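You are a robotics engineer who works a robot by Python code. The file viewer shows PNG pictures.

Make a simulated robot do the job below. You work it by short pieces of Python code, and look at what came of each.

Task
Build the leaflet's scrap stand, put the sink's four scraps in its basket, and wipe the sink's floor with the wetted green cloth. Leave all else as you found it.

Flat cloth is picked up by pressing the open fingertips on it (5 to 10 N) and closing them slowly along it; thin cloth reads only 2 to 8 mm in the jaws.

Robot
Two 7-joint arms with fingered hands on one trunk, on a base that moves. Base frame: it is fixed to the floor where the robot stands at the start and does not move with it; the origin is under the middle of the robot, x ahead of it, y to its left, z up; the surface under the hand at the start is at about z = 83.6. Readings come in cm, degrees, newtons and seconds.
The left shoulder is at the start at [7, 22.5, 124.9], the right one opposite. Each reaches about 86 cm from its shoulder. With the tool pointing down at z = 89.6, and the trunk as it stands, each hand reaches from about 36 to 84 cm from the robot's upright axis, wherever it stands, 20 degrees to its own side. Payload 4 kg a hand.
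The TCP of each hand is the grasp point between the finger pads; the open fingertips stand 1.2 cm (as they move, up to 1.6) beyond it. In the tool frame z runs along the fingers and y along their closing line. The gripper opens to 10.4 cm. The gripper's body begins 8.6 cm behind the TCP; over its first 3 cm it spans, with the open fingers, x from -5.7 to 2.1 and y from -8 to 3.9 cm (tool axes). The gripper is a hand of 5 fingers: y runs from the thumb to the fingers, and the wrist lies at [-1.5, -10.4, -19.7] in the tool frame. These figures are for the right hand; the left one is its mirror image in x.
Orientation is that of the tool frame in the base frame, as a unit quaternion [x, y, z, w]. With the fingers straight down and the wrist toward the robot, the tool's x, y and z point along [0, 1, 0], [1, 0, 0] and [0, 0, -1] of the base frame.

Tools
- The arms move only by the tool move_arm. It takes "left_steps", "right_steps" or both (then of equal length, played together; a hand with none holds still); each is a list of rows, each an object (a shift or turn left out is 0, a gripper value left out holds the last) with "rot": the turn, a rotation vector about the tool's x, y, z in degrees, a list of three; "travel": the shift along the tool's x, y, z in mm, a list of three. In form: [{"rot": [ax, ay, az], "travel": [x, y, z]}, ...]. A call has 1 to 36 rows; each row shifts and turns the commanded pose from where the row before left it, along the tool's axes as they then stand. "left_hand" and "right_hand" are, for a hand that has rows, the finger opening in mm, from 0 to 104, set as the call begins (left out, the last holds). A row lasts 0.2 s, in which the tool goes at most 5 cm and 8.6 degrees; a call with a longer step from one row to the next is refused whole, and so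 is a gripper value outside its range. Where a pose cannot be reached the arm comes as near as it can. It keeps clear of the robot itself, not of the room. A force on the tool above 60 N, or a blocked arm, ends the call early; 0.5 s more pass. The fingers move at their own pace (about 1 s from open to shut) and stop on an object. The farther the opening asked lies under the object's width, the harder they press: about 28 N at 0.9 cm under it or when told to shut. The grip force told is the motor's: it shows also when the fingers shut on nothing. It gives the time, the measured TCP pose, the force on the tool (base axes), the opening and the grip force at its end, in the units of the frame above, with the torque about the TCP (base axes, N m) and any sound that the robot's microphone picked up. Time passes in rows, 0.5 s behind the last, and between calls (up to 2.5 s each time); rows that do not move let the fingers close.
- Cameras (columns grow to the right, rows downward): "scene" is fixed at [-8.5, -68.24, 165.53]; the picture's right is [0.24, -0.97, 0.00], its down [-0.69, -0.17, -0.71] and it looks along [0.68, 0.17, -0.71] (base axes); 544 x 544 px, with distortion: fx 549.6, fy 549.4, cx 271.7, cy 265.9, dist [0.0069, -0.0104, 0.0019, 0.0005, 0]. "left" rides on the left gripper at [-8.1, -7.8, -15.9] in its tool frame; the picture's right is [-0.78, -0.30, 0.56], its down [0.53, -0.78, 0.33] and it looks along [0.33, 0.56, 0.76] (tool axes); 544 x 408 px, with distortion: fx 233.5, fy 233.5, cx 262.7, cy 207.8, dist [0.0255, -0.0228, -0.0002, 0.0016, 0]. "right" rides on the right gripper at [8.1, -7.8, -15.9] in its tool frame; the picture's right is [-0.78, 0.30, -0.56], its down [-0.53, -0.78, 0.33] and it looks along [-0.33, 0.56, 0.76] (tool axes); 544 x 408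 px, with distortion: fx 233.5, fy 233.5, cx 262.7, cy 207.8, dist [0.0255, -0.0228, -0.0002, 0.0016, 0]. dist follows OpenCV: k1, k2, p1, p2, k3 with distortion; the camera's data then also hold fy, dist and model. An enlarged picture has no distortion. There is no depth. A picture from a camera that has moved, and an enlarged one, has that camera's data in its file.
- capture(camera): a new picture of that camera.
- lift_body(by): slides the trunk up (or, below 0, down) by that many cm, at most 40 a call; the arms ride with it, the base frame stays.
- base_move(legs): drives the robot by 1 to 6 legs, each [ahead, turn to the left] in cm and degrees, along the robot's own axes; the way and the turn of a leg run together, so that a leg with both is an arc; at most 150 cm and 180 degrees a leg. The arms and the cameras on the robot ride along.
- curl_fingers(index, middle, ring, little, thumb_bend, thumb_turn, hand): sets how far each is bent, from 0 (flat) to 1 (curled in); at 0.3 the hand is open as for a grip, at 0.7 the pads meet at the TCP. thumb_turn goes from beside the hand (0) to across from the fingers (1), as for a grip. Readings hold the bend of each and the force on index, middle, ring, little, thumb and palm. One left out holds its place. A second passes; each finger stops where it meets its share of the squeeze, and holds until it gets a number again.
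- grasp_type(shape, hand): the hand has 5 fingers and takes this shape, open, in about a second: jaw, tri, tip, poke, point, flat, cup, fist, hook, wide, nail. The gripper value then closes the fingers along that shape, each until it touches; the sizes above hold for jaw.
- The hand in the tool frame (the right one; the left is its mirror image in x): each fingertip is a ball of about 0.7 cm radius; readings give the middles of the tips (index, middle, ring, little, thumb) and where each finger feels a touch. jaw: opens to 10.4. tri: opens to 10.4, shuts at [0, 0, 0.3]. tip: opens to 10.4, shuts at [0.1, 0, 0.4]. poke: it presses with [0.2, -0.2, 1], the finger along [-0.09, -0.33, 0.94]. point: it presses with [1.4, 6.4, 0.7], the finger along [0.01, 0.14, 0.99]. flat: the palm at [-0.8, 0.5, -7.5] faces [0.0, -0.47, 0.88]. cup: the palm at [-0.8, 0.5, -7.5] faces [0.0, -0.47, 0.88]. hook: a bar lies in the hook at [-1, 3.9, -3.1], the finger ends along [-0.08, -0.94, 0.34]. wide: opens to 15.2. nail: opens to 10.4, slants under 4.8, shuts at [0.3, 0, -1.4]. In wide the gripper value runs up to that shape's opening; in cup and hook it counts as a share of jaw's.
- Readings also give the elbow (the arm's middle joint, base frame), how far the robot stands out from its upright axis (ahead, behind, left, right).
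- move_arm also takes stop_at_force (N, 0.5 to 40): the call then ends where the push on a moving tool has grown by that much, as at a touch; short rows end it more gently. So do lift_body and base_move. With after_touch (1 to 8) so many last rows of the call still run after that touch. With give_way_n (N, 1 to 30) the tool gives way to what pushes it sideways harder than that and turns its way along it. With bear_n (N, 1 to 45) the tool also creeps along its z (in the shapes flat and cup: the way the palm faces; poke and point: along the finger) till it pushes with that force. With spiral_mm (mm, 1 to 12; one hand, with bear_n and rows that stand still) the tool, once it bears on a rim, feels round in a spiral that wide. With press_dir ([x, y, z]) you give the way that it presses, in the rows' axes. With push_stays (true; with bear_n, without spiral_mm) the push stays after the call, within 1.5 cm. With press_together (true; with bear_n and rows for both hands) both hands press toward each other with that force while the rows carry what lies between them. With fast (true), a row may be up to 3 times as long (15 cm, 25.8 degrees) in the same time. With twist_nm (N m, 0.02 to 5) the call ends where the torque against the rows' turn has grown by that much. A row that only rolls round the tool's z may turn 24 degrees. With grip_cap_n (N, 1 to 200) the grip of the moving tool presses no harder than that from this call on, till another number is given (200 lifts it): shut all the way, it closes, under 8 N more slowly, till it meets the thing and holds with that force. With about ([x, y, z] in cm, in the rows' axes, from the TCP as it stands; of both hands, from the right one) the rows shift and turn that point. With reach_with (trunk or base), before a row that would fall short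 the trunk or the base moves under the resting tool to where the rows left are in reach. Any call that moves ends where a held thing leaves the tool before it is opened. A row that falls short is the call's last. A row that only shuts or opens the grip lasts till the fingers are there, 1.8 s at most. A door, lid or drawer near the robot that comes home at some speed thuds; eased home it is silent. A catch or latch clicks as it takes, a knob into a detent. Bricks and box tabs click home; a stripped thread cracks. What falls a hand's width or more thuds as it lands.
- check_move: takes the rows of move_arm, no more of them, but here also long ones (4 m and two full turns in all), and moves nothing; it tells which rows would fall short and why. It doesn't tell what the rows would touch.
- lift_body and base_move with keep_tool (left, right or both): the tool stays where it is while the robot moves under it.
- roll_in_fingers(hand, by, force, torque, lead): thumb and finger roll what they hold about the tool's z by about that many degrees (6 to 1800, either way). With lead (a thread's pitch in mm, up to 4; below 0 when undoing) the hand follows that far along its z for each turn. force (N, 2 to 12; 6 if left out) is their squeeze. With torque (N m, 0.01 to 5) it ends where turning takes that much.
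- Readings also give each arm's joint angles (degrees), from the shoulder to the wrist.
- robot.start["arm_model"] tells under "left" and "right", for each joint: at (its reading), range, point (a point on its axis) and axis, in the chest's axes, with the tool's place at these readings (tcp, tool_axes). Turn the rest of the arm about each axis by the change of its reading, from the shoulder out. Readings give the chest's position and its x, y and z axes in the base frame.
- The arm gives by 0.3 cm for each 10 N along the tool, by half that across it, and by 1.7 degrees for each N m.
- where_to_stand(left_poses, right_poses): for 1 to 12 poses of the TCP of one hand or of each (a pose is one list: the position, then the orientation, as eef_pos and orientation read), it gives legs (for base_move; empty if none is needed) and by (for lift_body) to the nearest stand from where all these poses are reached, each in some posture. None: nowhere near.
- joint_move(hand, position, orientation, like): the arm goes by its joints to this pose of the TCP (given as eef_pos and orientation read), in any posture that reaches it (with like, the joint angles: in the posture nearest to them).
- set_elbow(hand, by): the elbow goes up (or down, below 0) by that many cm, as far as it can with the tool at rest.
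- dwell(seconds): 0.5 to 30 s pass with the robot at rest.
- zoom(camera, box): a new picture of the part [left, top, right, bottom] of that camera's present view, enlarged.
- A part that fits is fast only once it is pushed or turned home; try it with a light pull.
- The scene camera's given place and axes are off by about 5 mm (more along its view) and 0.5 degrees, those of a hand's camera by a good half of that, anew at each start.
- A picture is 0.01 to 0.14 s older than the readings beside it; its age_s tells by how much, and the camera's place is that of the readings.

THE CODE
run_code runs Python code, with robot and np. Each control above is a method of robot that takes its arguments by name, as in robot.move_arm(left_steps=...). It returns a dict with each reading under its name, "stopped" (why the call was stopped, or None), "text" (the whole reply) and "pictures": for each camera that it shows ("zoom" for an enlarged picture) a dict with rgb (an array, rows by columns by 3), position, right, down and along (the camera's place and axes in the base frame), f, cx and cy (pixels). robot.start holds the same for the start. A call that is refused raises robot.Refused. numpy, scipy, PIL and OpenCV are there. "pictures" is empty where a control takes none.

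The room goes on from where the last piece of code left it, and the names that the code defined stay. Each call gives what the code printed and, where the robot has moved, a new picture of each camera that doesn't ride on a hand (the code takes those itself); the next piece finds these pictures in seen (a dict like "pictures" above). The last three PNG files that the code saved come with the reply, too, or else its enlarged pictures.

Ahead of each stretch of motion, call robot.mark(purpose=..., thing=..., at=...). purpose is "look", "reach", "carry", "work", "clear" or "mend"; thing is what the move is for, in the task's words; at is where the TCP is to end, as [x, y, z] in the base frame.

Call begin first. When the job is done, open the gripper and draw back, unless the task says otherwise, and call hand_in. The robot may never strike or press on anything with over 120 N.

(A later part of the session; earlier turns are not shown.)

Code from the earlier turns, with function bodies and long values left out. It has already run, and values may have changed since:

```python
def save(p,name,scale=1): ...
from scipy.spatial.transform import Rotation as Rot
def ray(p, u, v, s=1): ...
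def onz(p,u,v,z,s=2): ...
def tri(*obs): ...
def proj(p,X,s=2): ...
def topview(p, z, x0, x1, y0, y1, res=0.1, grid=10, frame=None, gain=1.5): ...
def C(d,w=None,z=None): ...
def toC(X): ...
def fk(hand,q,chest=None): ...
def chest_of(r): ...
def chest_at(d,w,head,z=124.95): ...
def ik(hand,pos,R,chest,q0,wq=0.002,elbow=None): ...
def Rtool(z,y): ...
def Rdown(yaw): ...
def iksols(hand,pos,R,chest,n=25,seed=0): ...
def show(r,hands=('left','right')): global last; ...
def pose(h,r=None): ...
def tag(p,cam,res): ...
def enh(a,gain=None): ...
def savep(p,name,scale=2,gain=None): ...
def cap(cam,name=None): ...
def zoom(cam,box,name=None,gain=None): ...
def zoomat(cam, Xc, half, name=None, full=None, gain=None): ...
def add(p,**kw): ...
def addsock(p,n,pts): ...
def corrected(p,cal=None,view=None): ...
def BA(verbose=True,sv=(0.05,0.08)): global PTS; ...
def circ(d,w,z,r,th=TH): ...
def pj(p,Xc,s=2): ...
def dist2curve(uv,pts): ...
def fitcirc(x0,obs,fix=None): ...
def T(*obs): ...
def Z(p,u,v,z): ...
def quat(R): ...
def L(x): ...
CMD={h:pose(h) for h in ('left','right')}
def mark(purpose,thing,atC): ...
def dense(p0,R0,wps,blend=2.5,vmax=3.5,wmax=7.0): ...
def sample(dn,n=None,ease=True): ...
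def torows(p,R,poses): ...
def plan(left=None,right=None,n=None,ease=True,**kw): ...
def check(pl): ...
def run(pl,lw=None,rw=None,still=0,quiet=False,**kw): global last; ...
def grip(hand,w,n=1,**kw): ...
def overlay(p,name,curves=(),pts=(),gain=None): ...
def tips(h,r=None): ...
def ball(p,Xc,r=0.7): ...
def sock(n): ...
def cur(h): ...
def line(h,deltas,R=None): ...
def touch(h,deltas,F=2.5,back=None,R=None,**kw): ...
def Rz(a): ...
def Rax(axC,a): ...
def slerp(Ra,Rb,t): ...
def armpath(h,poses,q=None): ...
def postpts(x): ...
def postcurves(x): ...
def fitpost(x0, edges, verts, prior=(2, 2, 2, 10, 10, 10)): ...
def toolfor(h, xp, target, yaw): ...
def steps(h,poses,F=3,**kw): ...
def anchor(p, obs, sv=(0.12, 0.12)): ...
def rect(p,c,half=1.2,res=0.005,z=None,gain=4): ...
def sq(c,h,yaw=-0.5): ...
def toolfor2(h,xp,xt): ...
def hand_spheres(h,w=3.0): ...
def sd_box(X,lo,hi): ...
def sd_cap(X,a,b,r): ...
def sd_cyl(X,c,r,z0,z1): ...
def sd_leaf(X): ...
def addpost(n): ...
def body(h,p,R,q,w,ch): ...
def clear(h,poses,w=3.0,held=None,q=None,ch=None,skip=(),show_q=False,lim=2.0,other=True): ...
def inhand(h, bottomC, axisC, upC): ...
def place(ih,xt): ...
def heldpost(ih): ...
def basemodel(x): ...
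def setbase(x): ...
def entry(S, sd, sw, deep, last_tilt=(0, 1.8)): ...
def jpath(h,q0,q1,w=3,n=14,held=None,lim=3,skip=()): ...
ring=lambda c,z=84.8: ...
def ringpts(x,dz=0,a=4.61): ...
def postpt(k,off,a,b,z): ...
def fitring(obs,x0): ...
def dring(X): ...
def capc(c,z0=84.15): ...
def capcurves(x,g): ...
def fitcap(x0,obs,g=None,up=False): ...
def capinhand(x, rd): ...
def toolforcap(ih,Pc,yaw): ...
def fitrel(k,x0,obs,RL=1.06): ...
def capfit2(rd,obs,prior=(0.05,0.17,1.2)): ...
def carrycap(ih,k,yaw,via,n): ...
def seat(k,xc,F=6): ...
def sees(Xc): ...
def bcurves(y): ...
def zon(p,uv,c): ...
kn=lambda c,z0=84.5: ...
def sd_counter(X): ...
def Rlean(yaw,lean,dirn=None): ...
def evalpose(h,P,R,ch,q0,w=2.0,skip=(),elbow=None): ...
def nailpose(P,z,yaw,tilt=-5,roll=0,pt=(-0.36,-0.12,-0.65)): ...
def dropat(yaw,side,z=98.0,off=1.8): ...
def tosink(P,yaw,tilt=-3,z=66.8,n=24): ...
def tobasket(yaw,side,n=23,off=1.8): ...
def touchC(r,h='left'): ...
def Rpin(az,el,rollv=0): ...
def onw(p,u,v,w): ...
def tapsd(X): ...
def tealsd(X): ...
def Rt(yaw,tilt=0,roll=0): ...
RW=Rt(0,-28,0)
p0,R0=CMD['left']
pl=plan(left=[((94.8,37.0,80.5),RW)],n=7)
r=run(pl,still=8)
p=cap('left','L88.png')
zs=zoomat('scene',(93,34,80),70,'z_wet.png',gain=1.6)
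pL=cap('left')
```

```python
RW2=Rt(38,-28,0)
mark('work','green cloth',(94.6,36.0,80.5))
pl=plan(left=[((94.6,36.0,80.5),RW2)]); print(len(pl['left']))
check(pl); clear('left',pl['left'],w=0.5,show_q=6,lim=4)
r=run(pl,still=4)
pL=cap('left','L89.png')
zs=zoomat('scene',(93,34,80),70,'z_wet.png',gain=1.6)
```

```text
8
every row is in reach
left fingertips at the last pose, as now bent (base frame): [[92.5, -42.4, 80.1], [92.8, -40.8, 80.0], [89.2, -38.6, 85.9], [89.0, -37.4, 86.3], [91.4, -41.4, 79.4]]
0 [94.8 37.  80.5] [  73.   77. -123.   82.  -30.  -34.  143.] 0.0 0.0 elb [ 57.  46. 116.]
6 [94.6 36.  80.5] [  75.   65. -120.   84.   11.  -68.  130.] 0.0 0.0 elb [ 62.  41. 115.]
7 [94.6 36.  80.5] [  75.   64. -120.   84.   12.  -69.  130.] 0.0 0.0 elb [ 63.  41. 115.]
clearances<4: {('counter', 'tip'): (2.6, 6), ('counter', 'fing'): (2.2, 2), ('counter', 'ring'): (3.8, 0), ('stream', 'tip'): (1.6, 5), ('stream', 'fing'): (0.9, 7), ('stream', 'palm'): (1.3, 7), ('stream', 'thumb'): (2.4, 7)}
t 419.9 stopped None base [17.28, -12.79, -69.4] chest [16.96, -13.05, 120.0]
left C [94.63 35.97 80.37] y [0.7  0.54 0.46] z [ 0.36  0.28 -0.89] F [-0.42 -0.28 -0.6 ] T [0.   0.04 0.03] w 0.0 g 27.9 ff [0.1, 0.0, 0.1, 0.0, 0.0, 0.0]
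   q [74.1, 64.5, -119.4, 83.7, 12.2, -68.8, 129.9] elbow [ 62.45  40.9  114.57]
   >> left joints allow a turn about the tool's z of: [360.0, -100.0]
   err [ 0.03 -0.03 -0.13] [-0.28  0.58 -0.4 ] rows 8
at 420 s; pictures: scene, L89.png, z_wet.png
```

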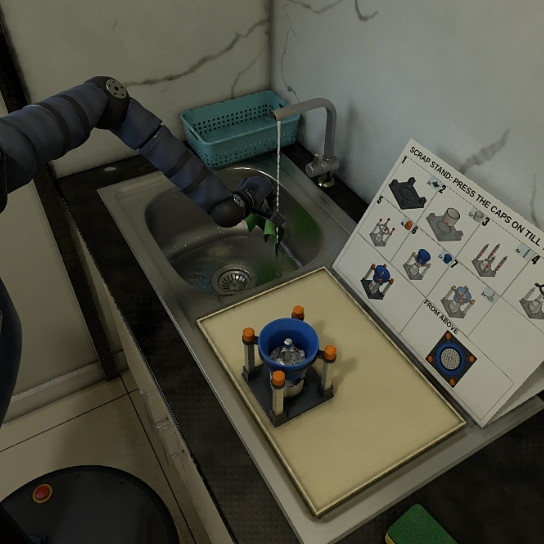

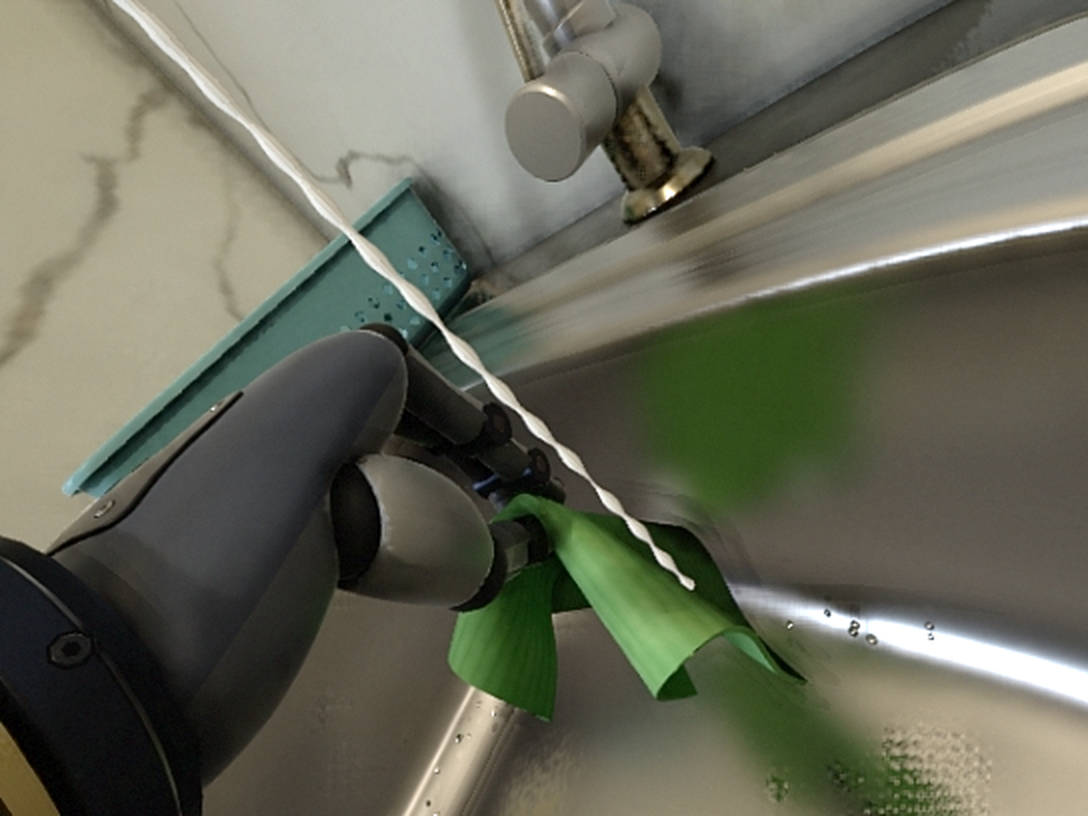

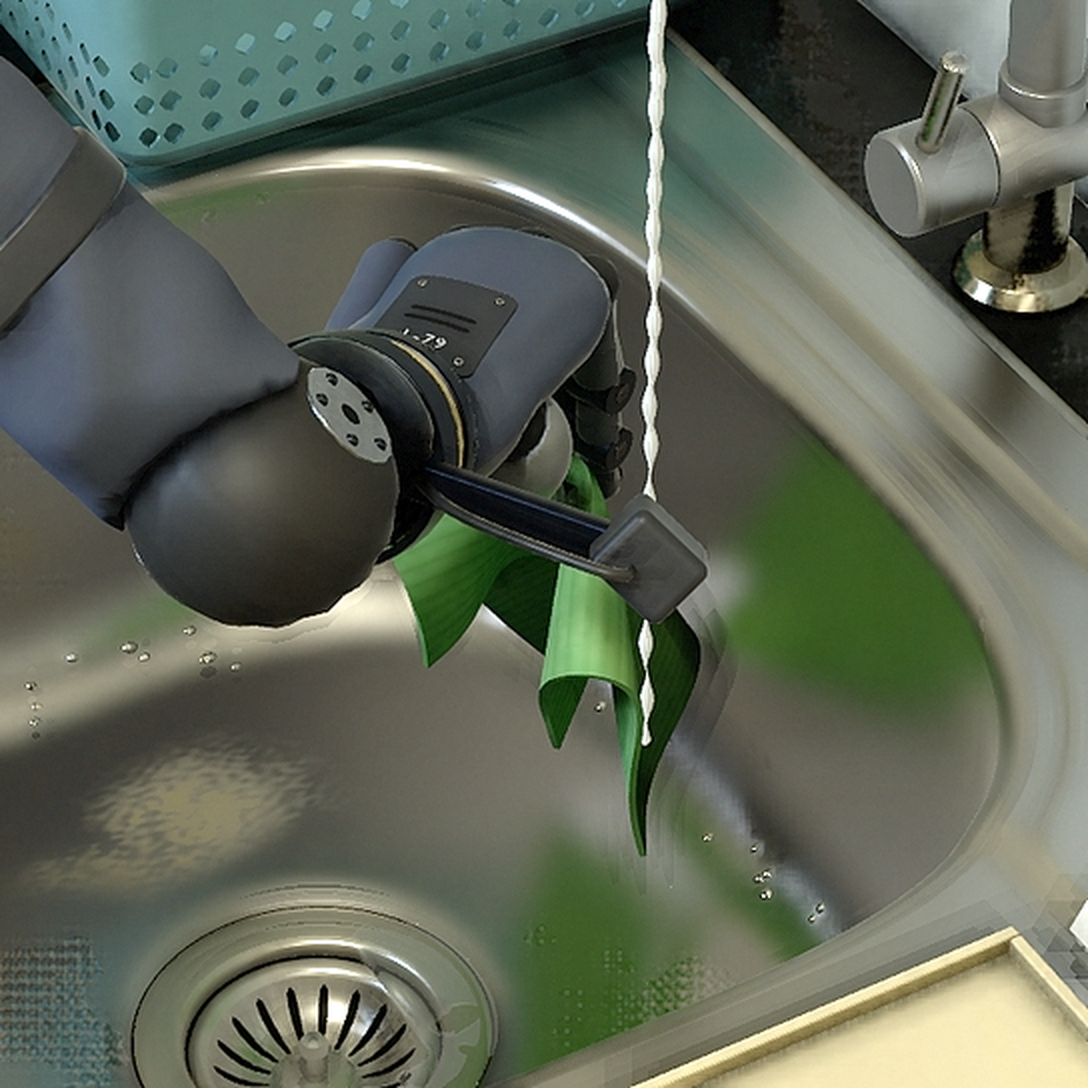

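```python
pL=cap('left'); zs=zoomat('scene',(93,34,80),70,'z_wet.png',gain=1.6)
for k,(a,b) in {'ridge end':((725,632),(590,677)),'flap corner':((805,681),(641,855)),'near corner':((696,694),(557,748)),'stream end':((692,587),(646,742)),'bulge':((695,532),(699,650))}.items():
    print(k,T((pL,*a),(zs,*b)))
zl=zoomat('left',(96,33.2,75),75,'z_wetL.png',full=pL,gain=1.5)
zs2=zoomat('scene',(96,33.2,73),28,'z_wet2.png',gain=1.6)
for z in (80,76,72,68): print(z,pj(pL,(96.1,33.05,z)))
```

```text
ridge end (array([91.87, 28.41, 78.61]), [0.85, 0.85])
flap corner (array([94.5 , 30.37, 68.2 ]), [0.43, 0.43])
near corner (array([91.85, 31.74, 72.98]), [0.19, 0.19])
stream end (array([99.65, 39.4 , 63.59]), [0.03, 0.03])
bulge (array([98.51, 34.04, 72.58]), [0.13, 0.13])
80 [[599.88 483.68]]
76 [[656.72 542.95]]
72 [[704.54 592.77]]
68 [[745.21 635.13]]
at 420 s; pictures: z_wet.png, z_wetL.png, z_wet2.png
```

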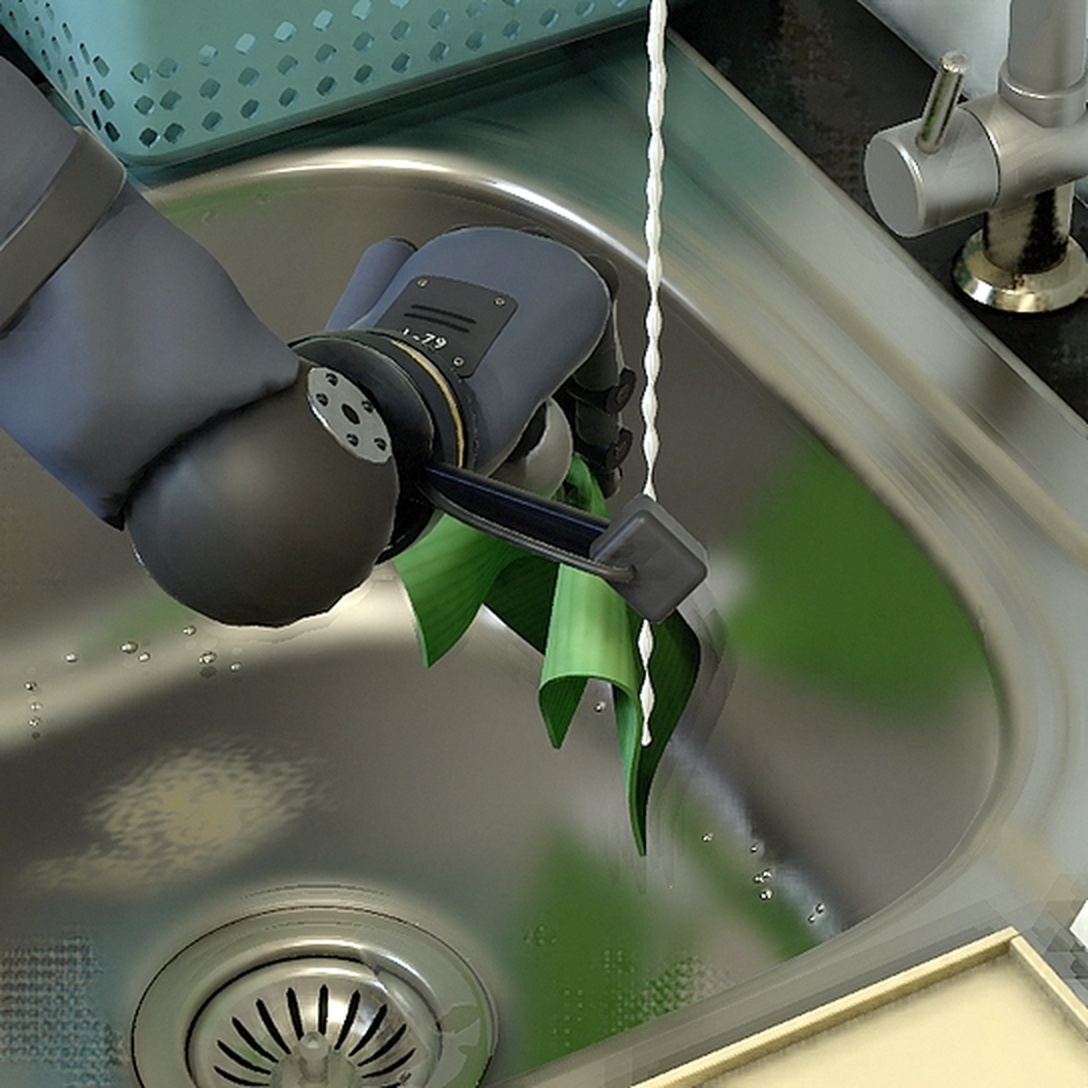

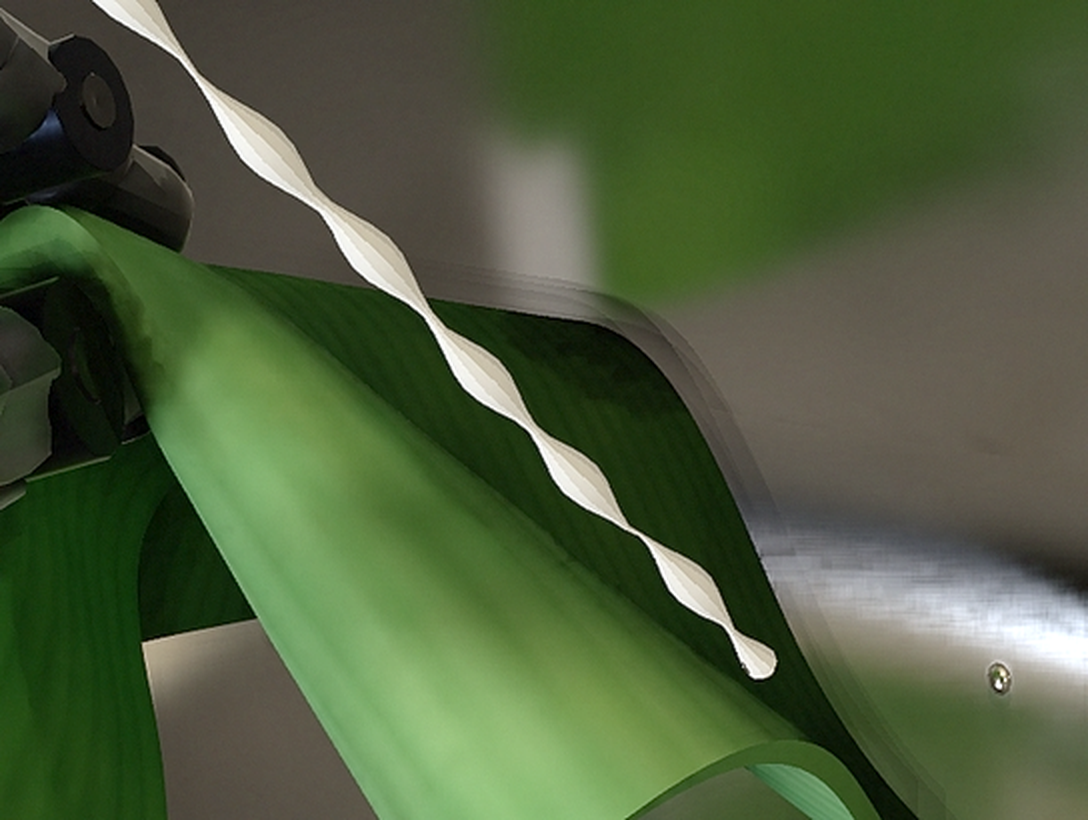

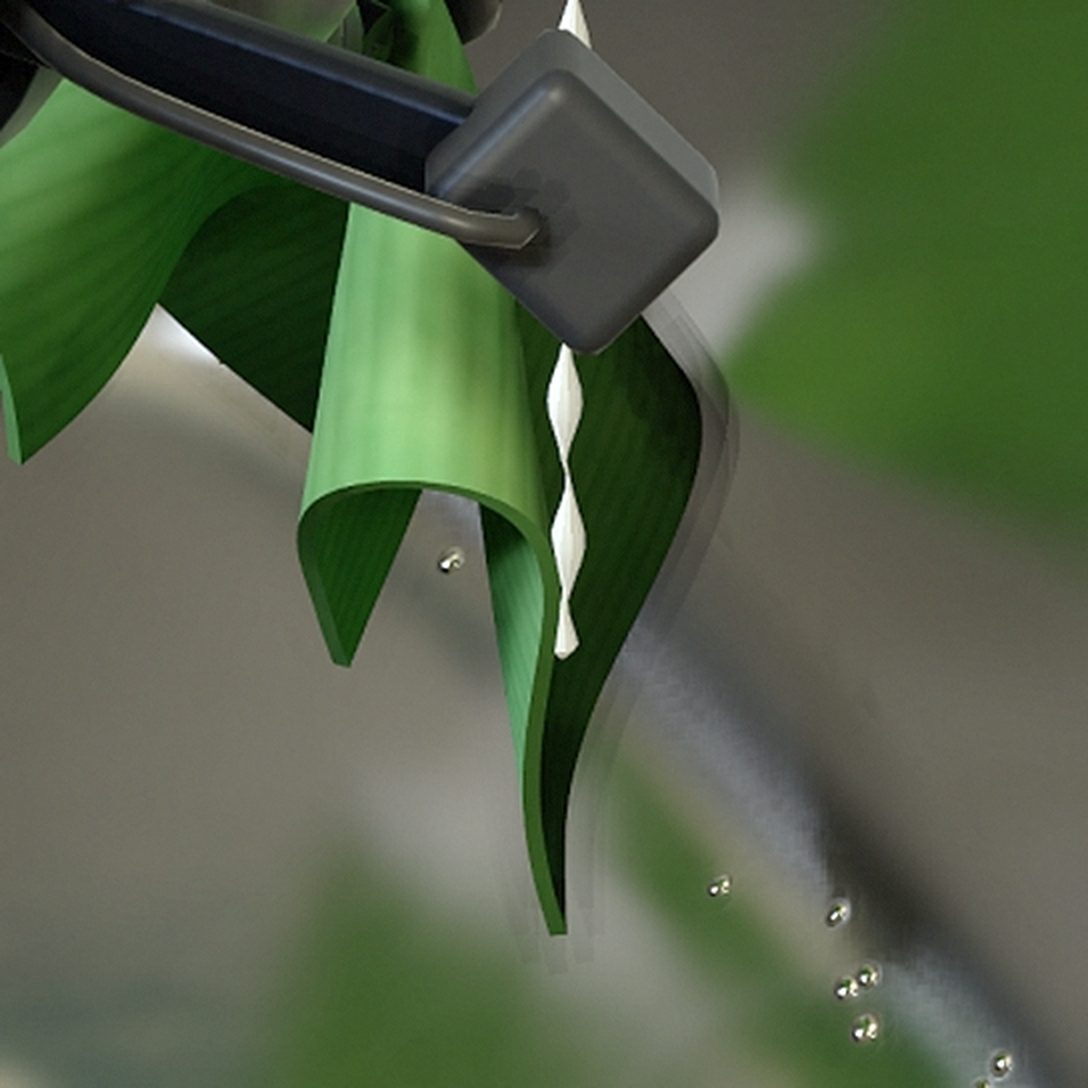

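```python
r=robot.dwell(seconds=3); last=r; show(r,('left',))
pL=cap('left','L90.png')
zl=zoomat('left',(96,33.2,75),75,'z_wetL.png',full=pL,gain=1.5)
zs2=zoomat('scene',(96,33.2,73),28,'z_wet2.png',gain=1.6)
```

```text
t 423.2 stopped None base [17.28, -12.79, -69.4] chest [16.97, -13.05, 120.0]
left C [94.64 35.98 80.37] y [0.7  0.54 0.46] z [ 0.36  0.28 -0.89] F [-0.28 -0.42 -0.7 ] T [ 0.01  0.   -0.01] w 0.0 g 28.0 ff [0.0, 0.0, 0.0, 0.0, 0.1, 0.1]
   q [74.1, 64.5, -119.4, 83.7, 12.2, -68.7, 129.9] elbow [ 62.45  40.9  114.57]
at 423 s; pictures: scene, L90.png, z_wetL.png, z_wet2.png
```

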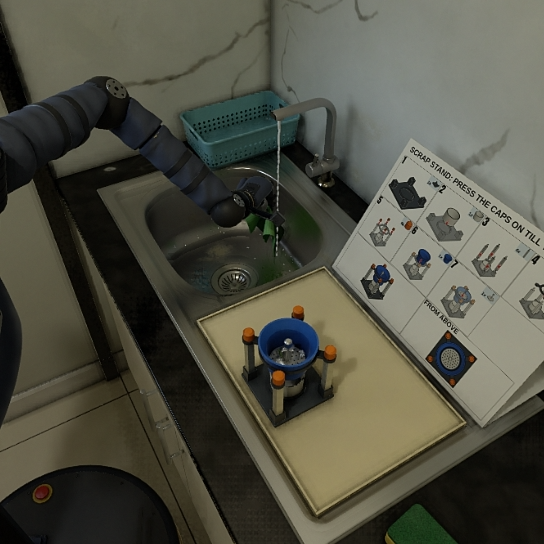

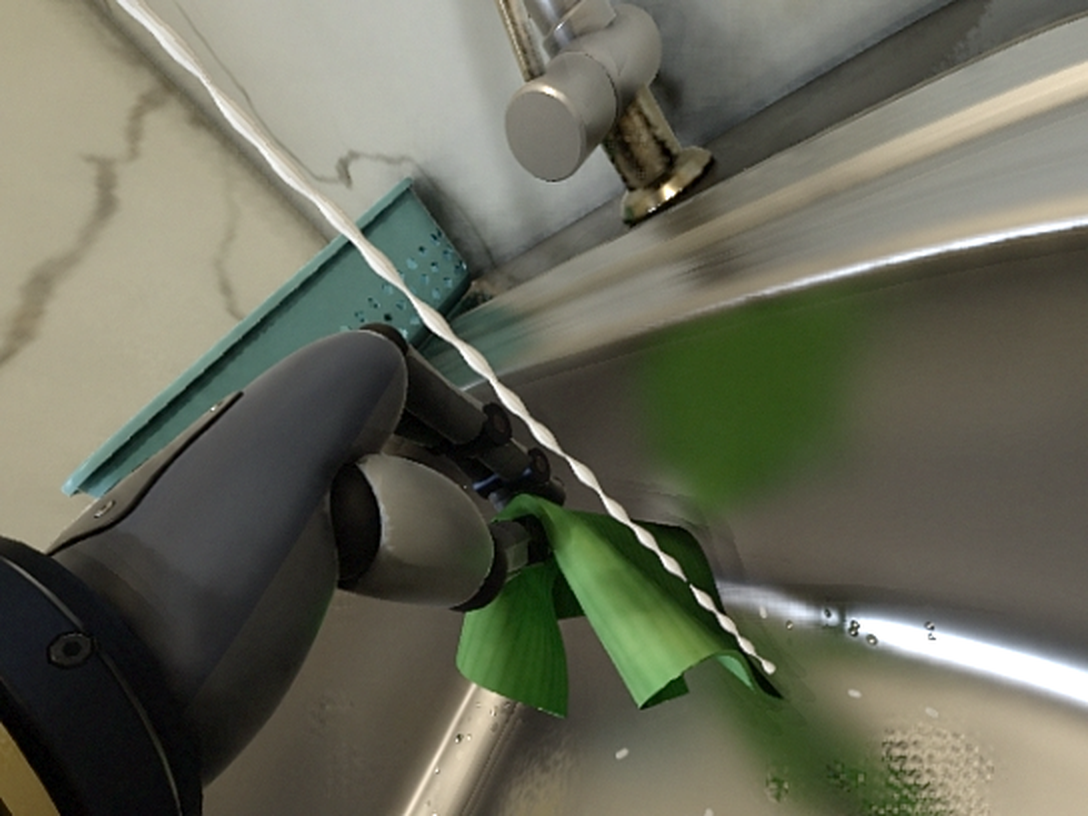

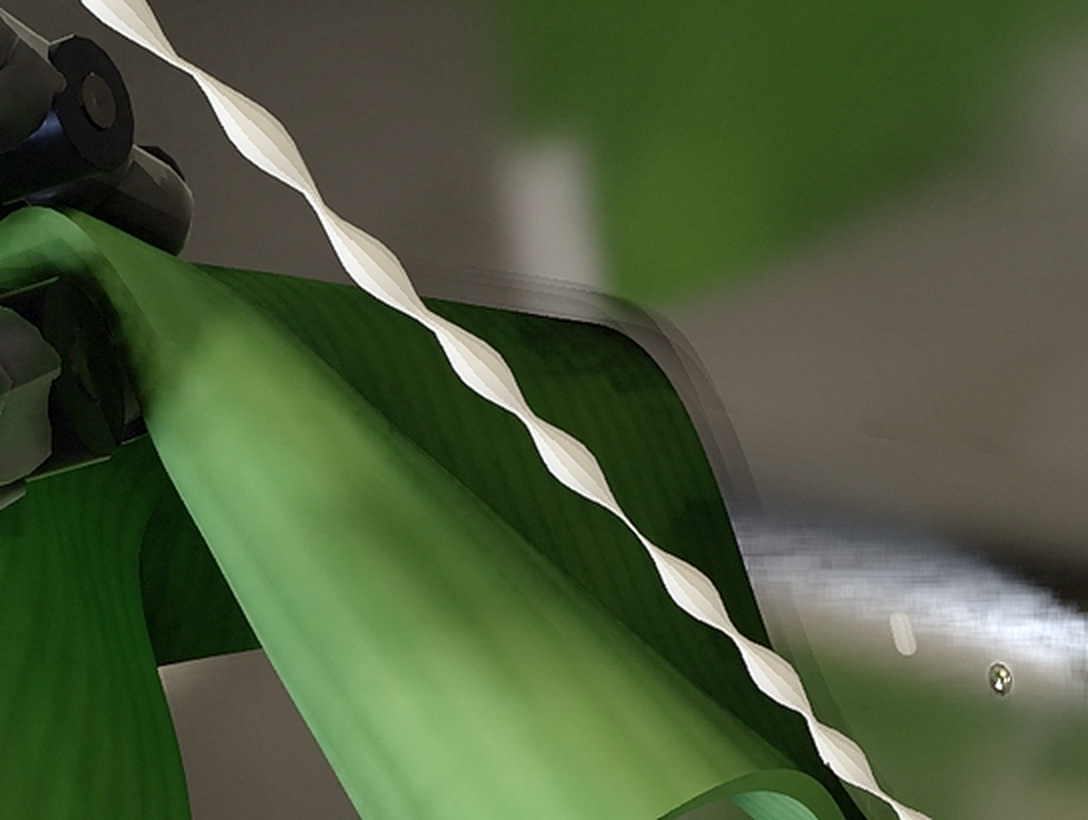

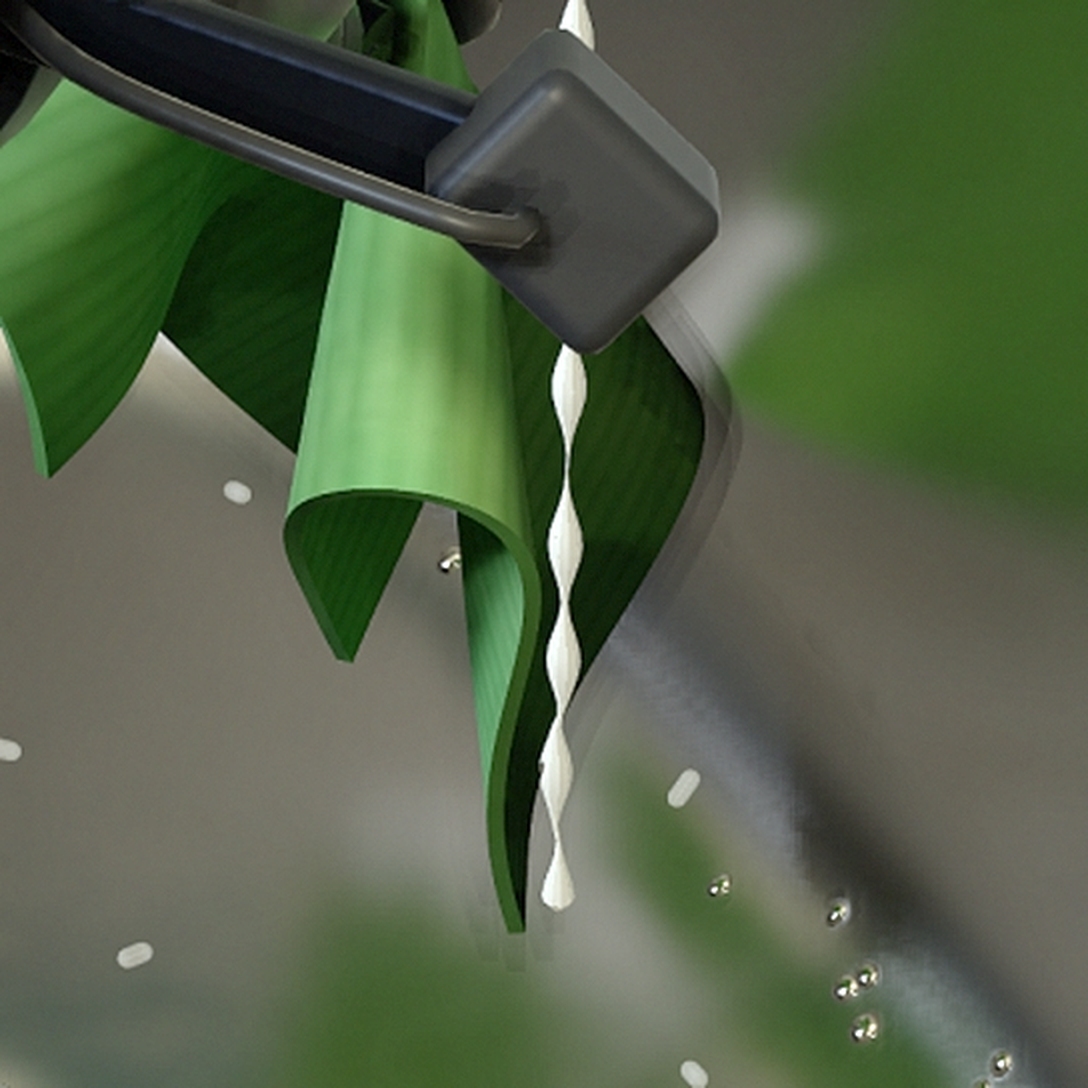

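```python
RW3=Rt(32,-6,-20); print(toC(RW3[:,0]).round(2),toC(RW3[:,2]).round(2))
mark('work','green cloth',(95.4,36.0,82.5))
pl=plan(left=[((95.4,36.0,82.5),RW3)]); print(len(pl['left']))
check(pl); clear('left',pl['left'],w=0.2,show_q=6,lim=4)
r=run(pl,still=5)
pL=cap('left','L91.png')
zl=zoomat('left',(96,33.2,80),75,'z_wetL.png',full=pL,gain=1.5)
zs=zoomat('scene',(95,33.5,77),50,'z_wet.png',gain=1.6)
```

```text
[-0.48  0.81 -0.34] [ 0.27 -0.24 -0.93]
7
every row is in reach
left fingertips at the last pose, as now bent (base frame): [[92.8, -42.9, 82.4], [93.3, -41.6, 81.6], [92.9, -37.4, 87.5], [93.0, -36.1, 87.6], [91.7, -41.8, 81.9]]
0 [94.6 36.  80.6] [  75.   66. -119.   84.   12.  -67.  130.] 0.0 0.0 elb [ 62.  41. 115.]
6 [95.4 36.  82.5] [  80.   78. -117.   82.   28.  -30.  118.] 0.0 0.0 elb [ 58.  46. 118.]
clearances<4: {('counter', 'tip'): (2.1, 5), ('counter', 'fing'): (1.3, 6), ('stream', 'tip'): (1.3, 5), ('stream', 'fing'): (1.0, 0), ('stream', 'thumb'): (2.1, 4), ('stream', 'palm'): (1.3, 0), ('counter', 'ring'): (3.8, 6)}
t 425.7 stopped None base [17.28, -12.79, -69.4] chest [17.08, -13.03, 120.33]
left C [95.45 35.93 82.32] y [0.83 0.54 0.1 ] z [ 0.26 -0.24 -0.94] F [-0.71 -0.14 -0.9 ] T [ 0.01 -0.02  0.  ] w 0.0 g 27.9 ff [0.0, 0.0, 0.1, 0.1, 0.1, 0.1]
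   q [77.8, 77.7, -114.9, 81.5, 28.1, -30.1, 118.5] elbow [ 57.83  45.86 117.63]
   >> left joints allow a turn about the tool's z of: [30.0, -110.0]
   err [ 0.05 -0.07 -0.18] [-0.04  0.23  0.01] rows 7
at 427 s; pictures: scene, L91.png, z_wetL.png, z_wet.png
```

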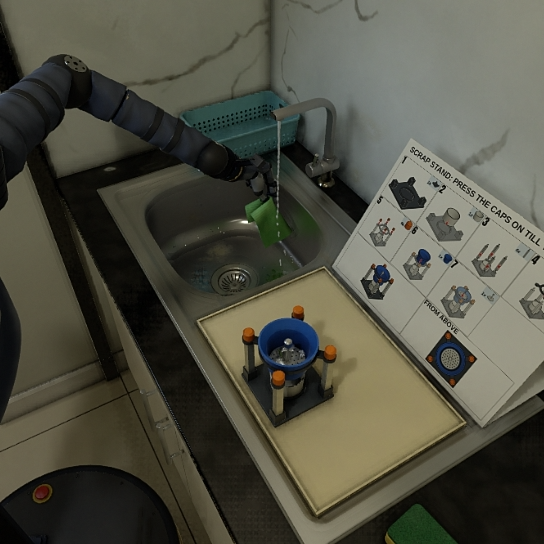

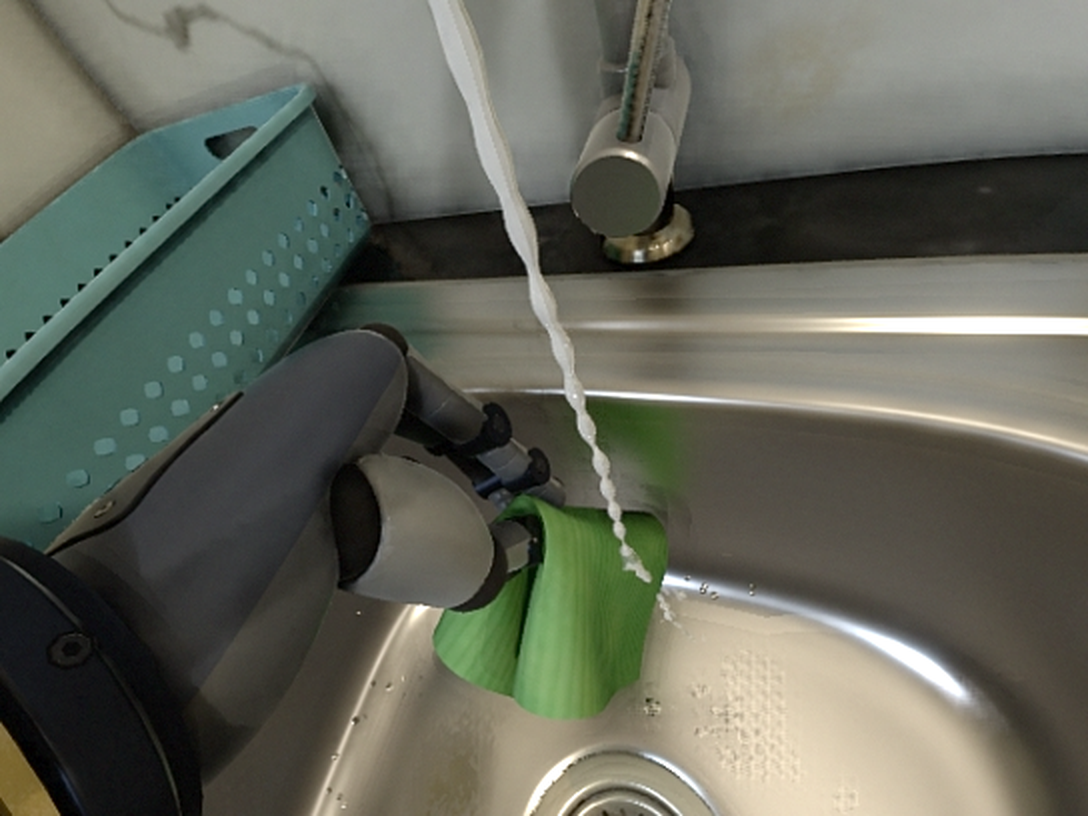

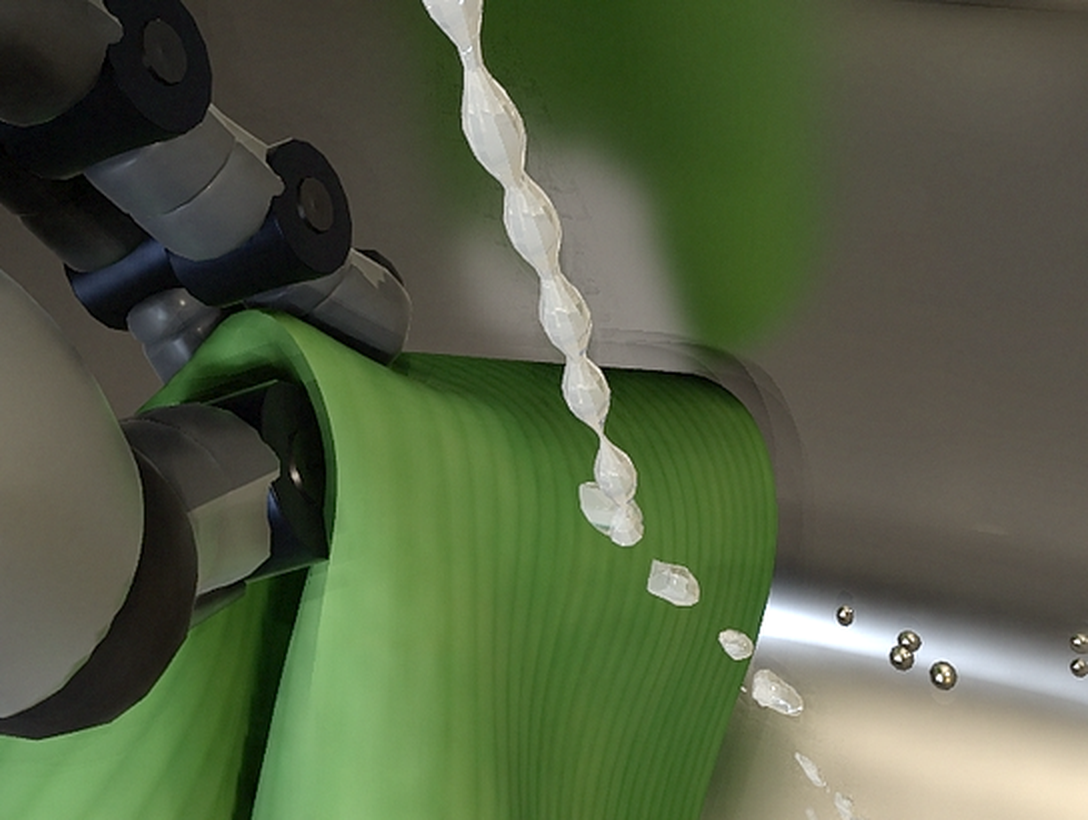

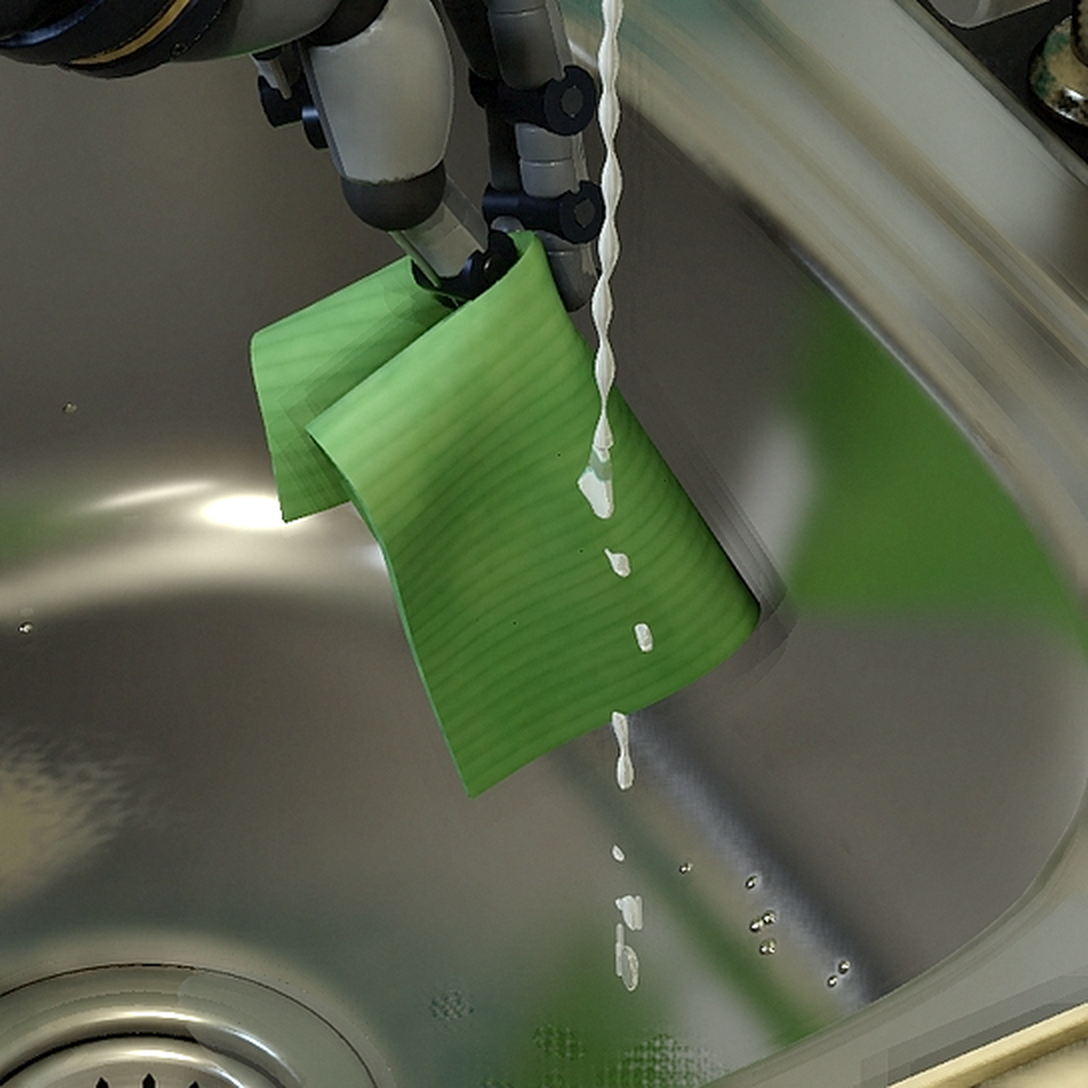

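```python
a0=np.asarray(zs['rgb']).astype(float)
r=robot.dwell(seconds=4); last=r; show(r,('left',))
zs=zoomat('scene',(95,33.5,77),50,'z_wet.png',gain=1.6)
a1=np.asarray(zs['rgb']).astype(float); print(a0.shape)
for (u,v) in [(450,370),(500,600),(690,580),(310,350),(150,250),(950,500)]:
    print((u,v),a0[v//2-5:v//2+5,u//2-5:u//2+5].mean((0,1)).round(0),a1[v//2-5:v//2+5,u//2-5:u//2+5].mean((0,1)).round(0))
pL=cap('left','L92.png')
```

```text
t 433.7 stopped None base [17.28, -12.79, -69.4] chest [17.08, -13.03, 120.33]
left C [95.47 35.94 82.36] y [0.83 0.54 0.1 ] z [ 0.26 -0.24 -0.94] F [-0.07 -0.49  0.  ] T [ 0.02 -0.01  0.  ] w 0.0 g 27.8 ff [0.0, 0.0, 0.1, 0.0, 0.1, 0.1]
   q [77.9, 77.7, -114.9, 81.5, 28.2, -30.1, 118.4] elbow [ 57.81  45.98 117.68]
(544, 544, 3)
(450, 370) [62. 95. 49.] [62. 94. 48.]
(500, 600) [33. 57. 19.] [34. 57. 20.]
(690, 580) [35. 57. 19.] [35. 57. 20.]
(310, 350) [ 66. 105.  59.] [ 66. 105.  59.]
(150, 250) [39. 38. 32.] [39. 38. 32.]
(950, 500) [30. 51. 17.] [30. 50. 17.]
at 435 s; pictures: scene, z_wet.png, L92.png
```

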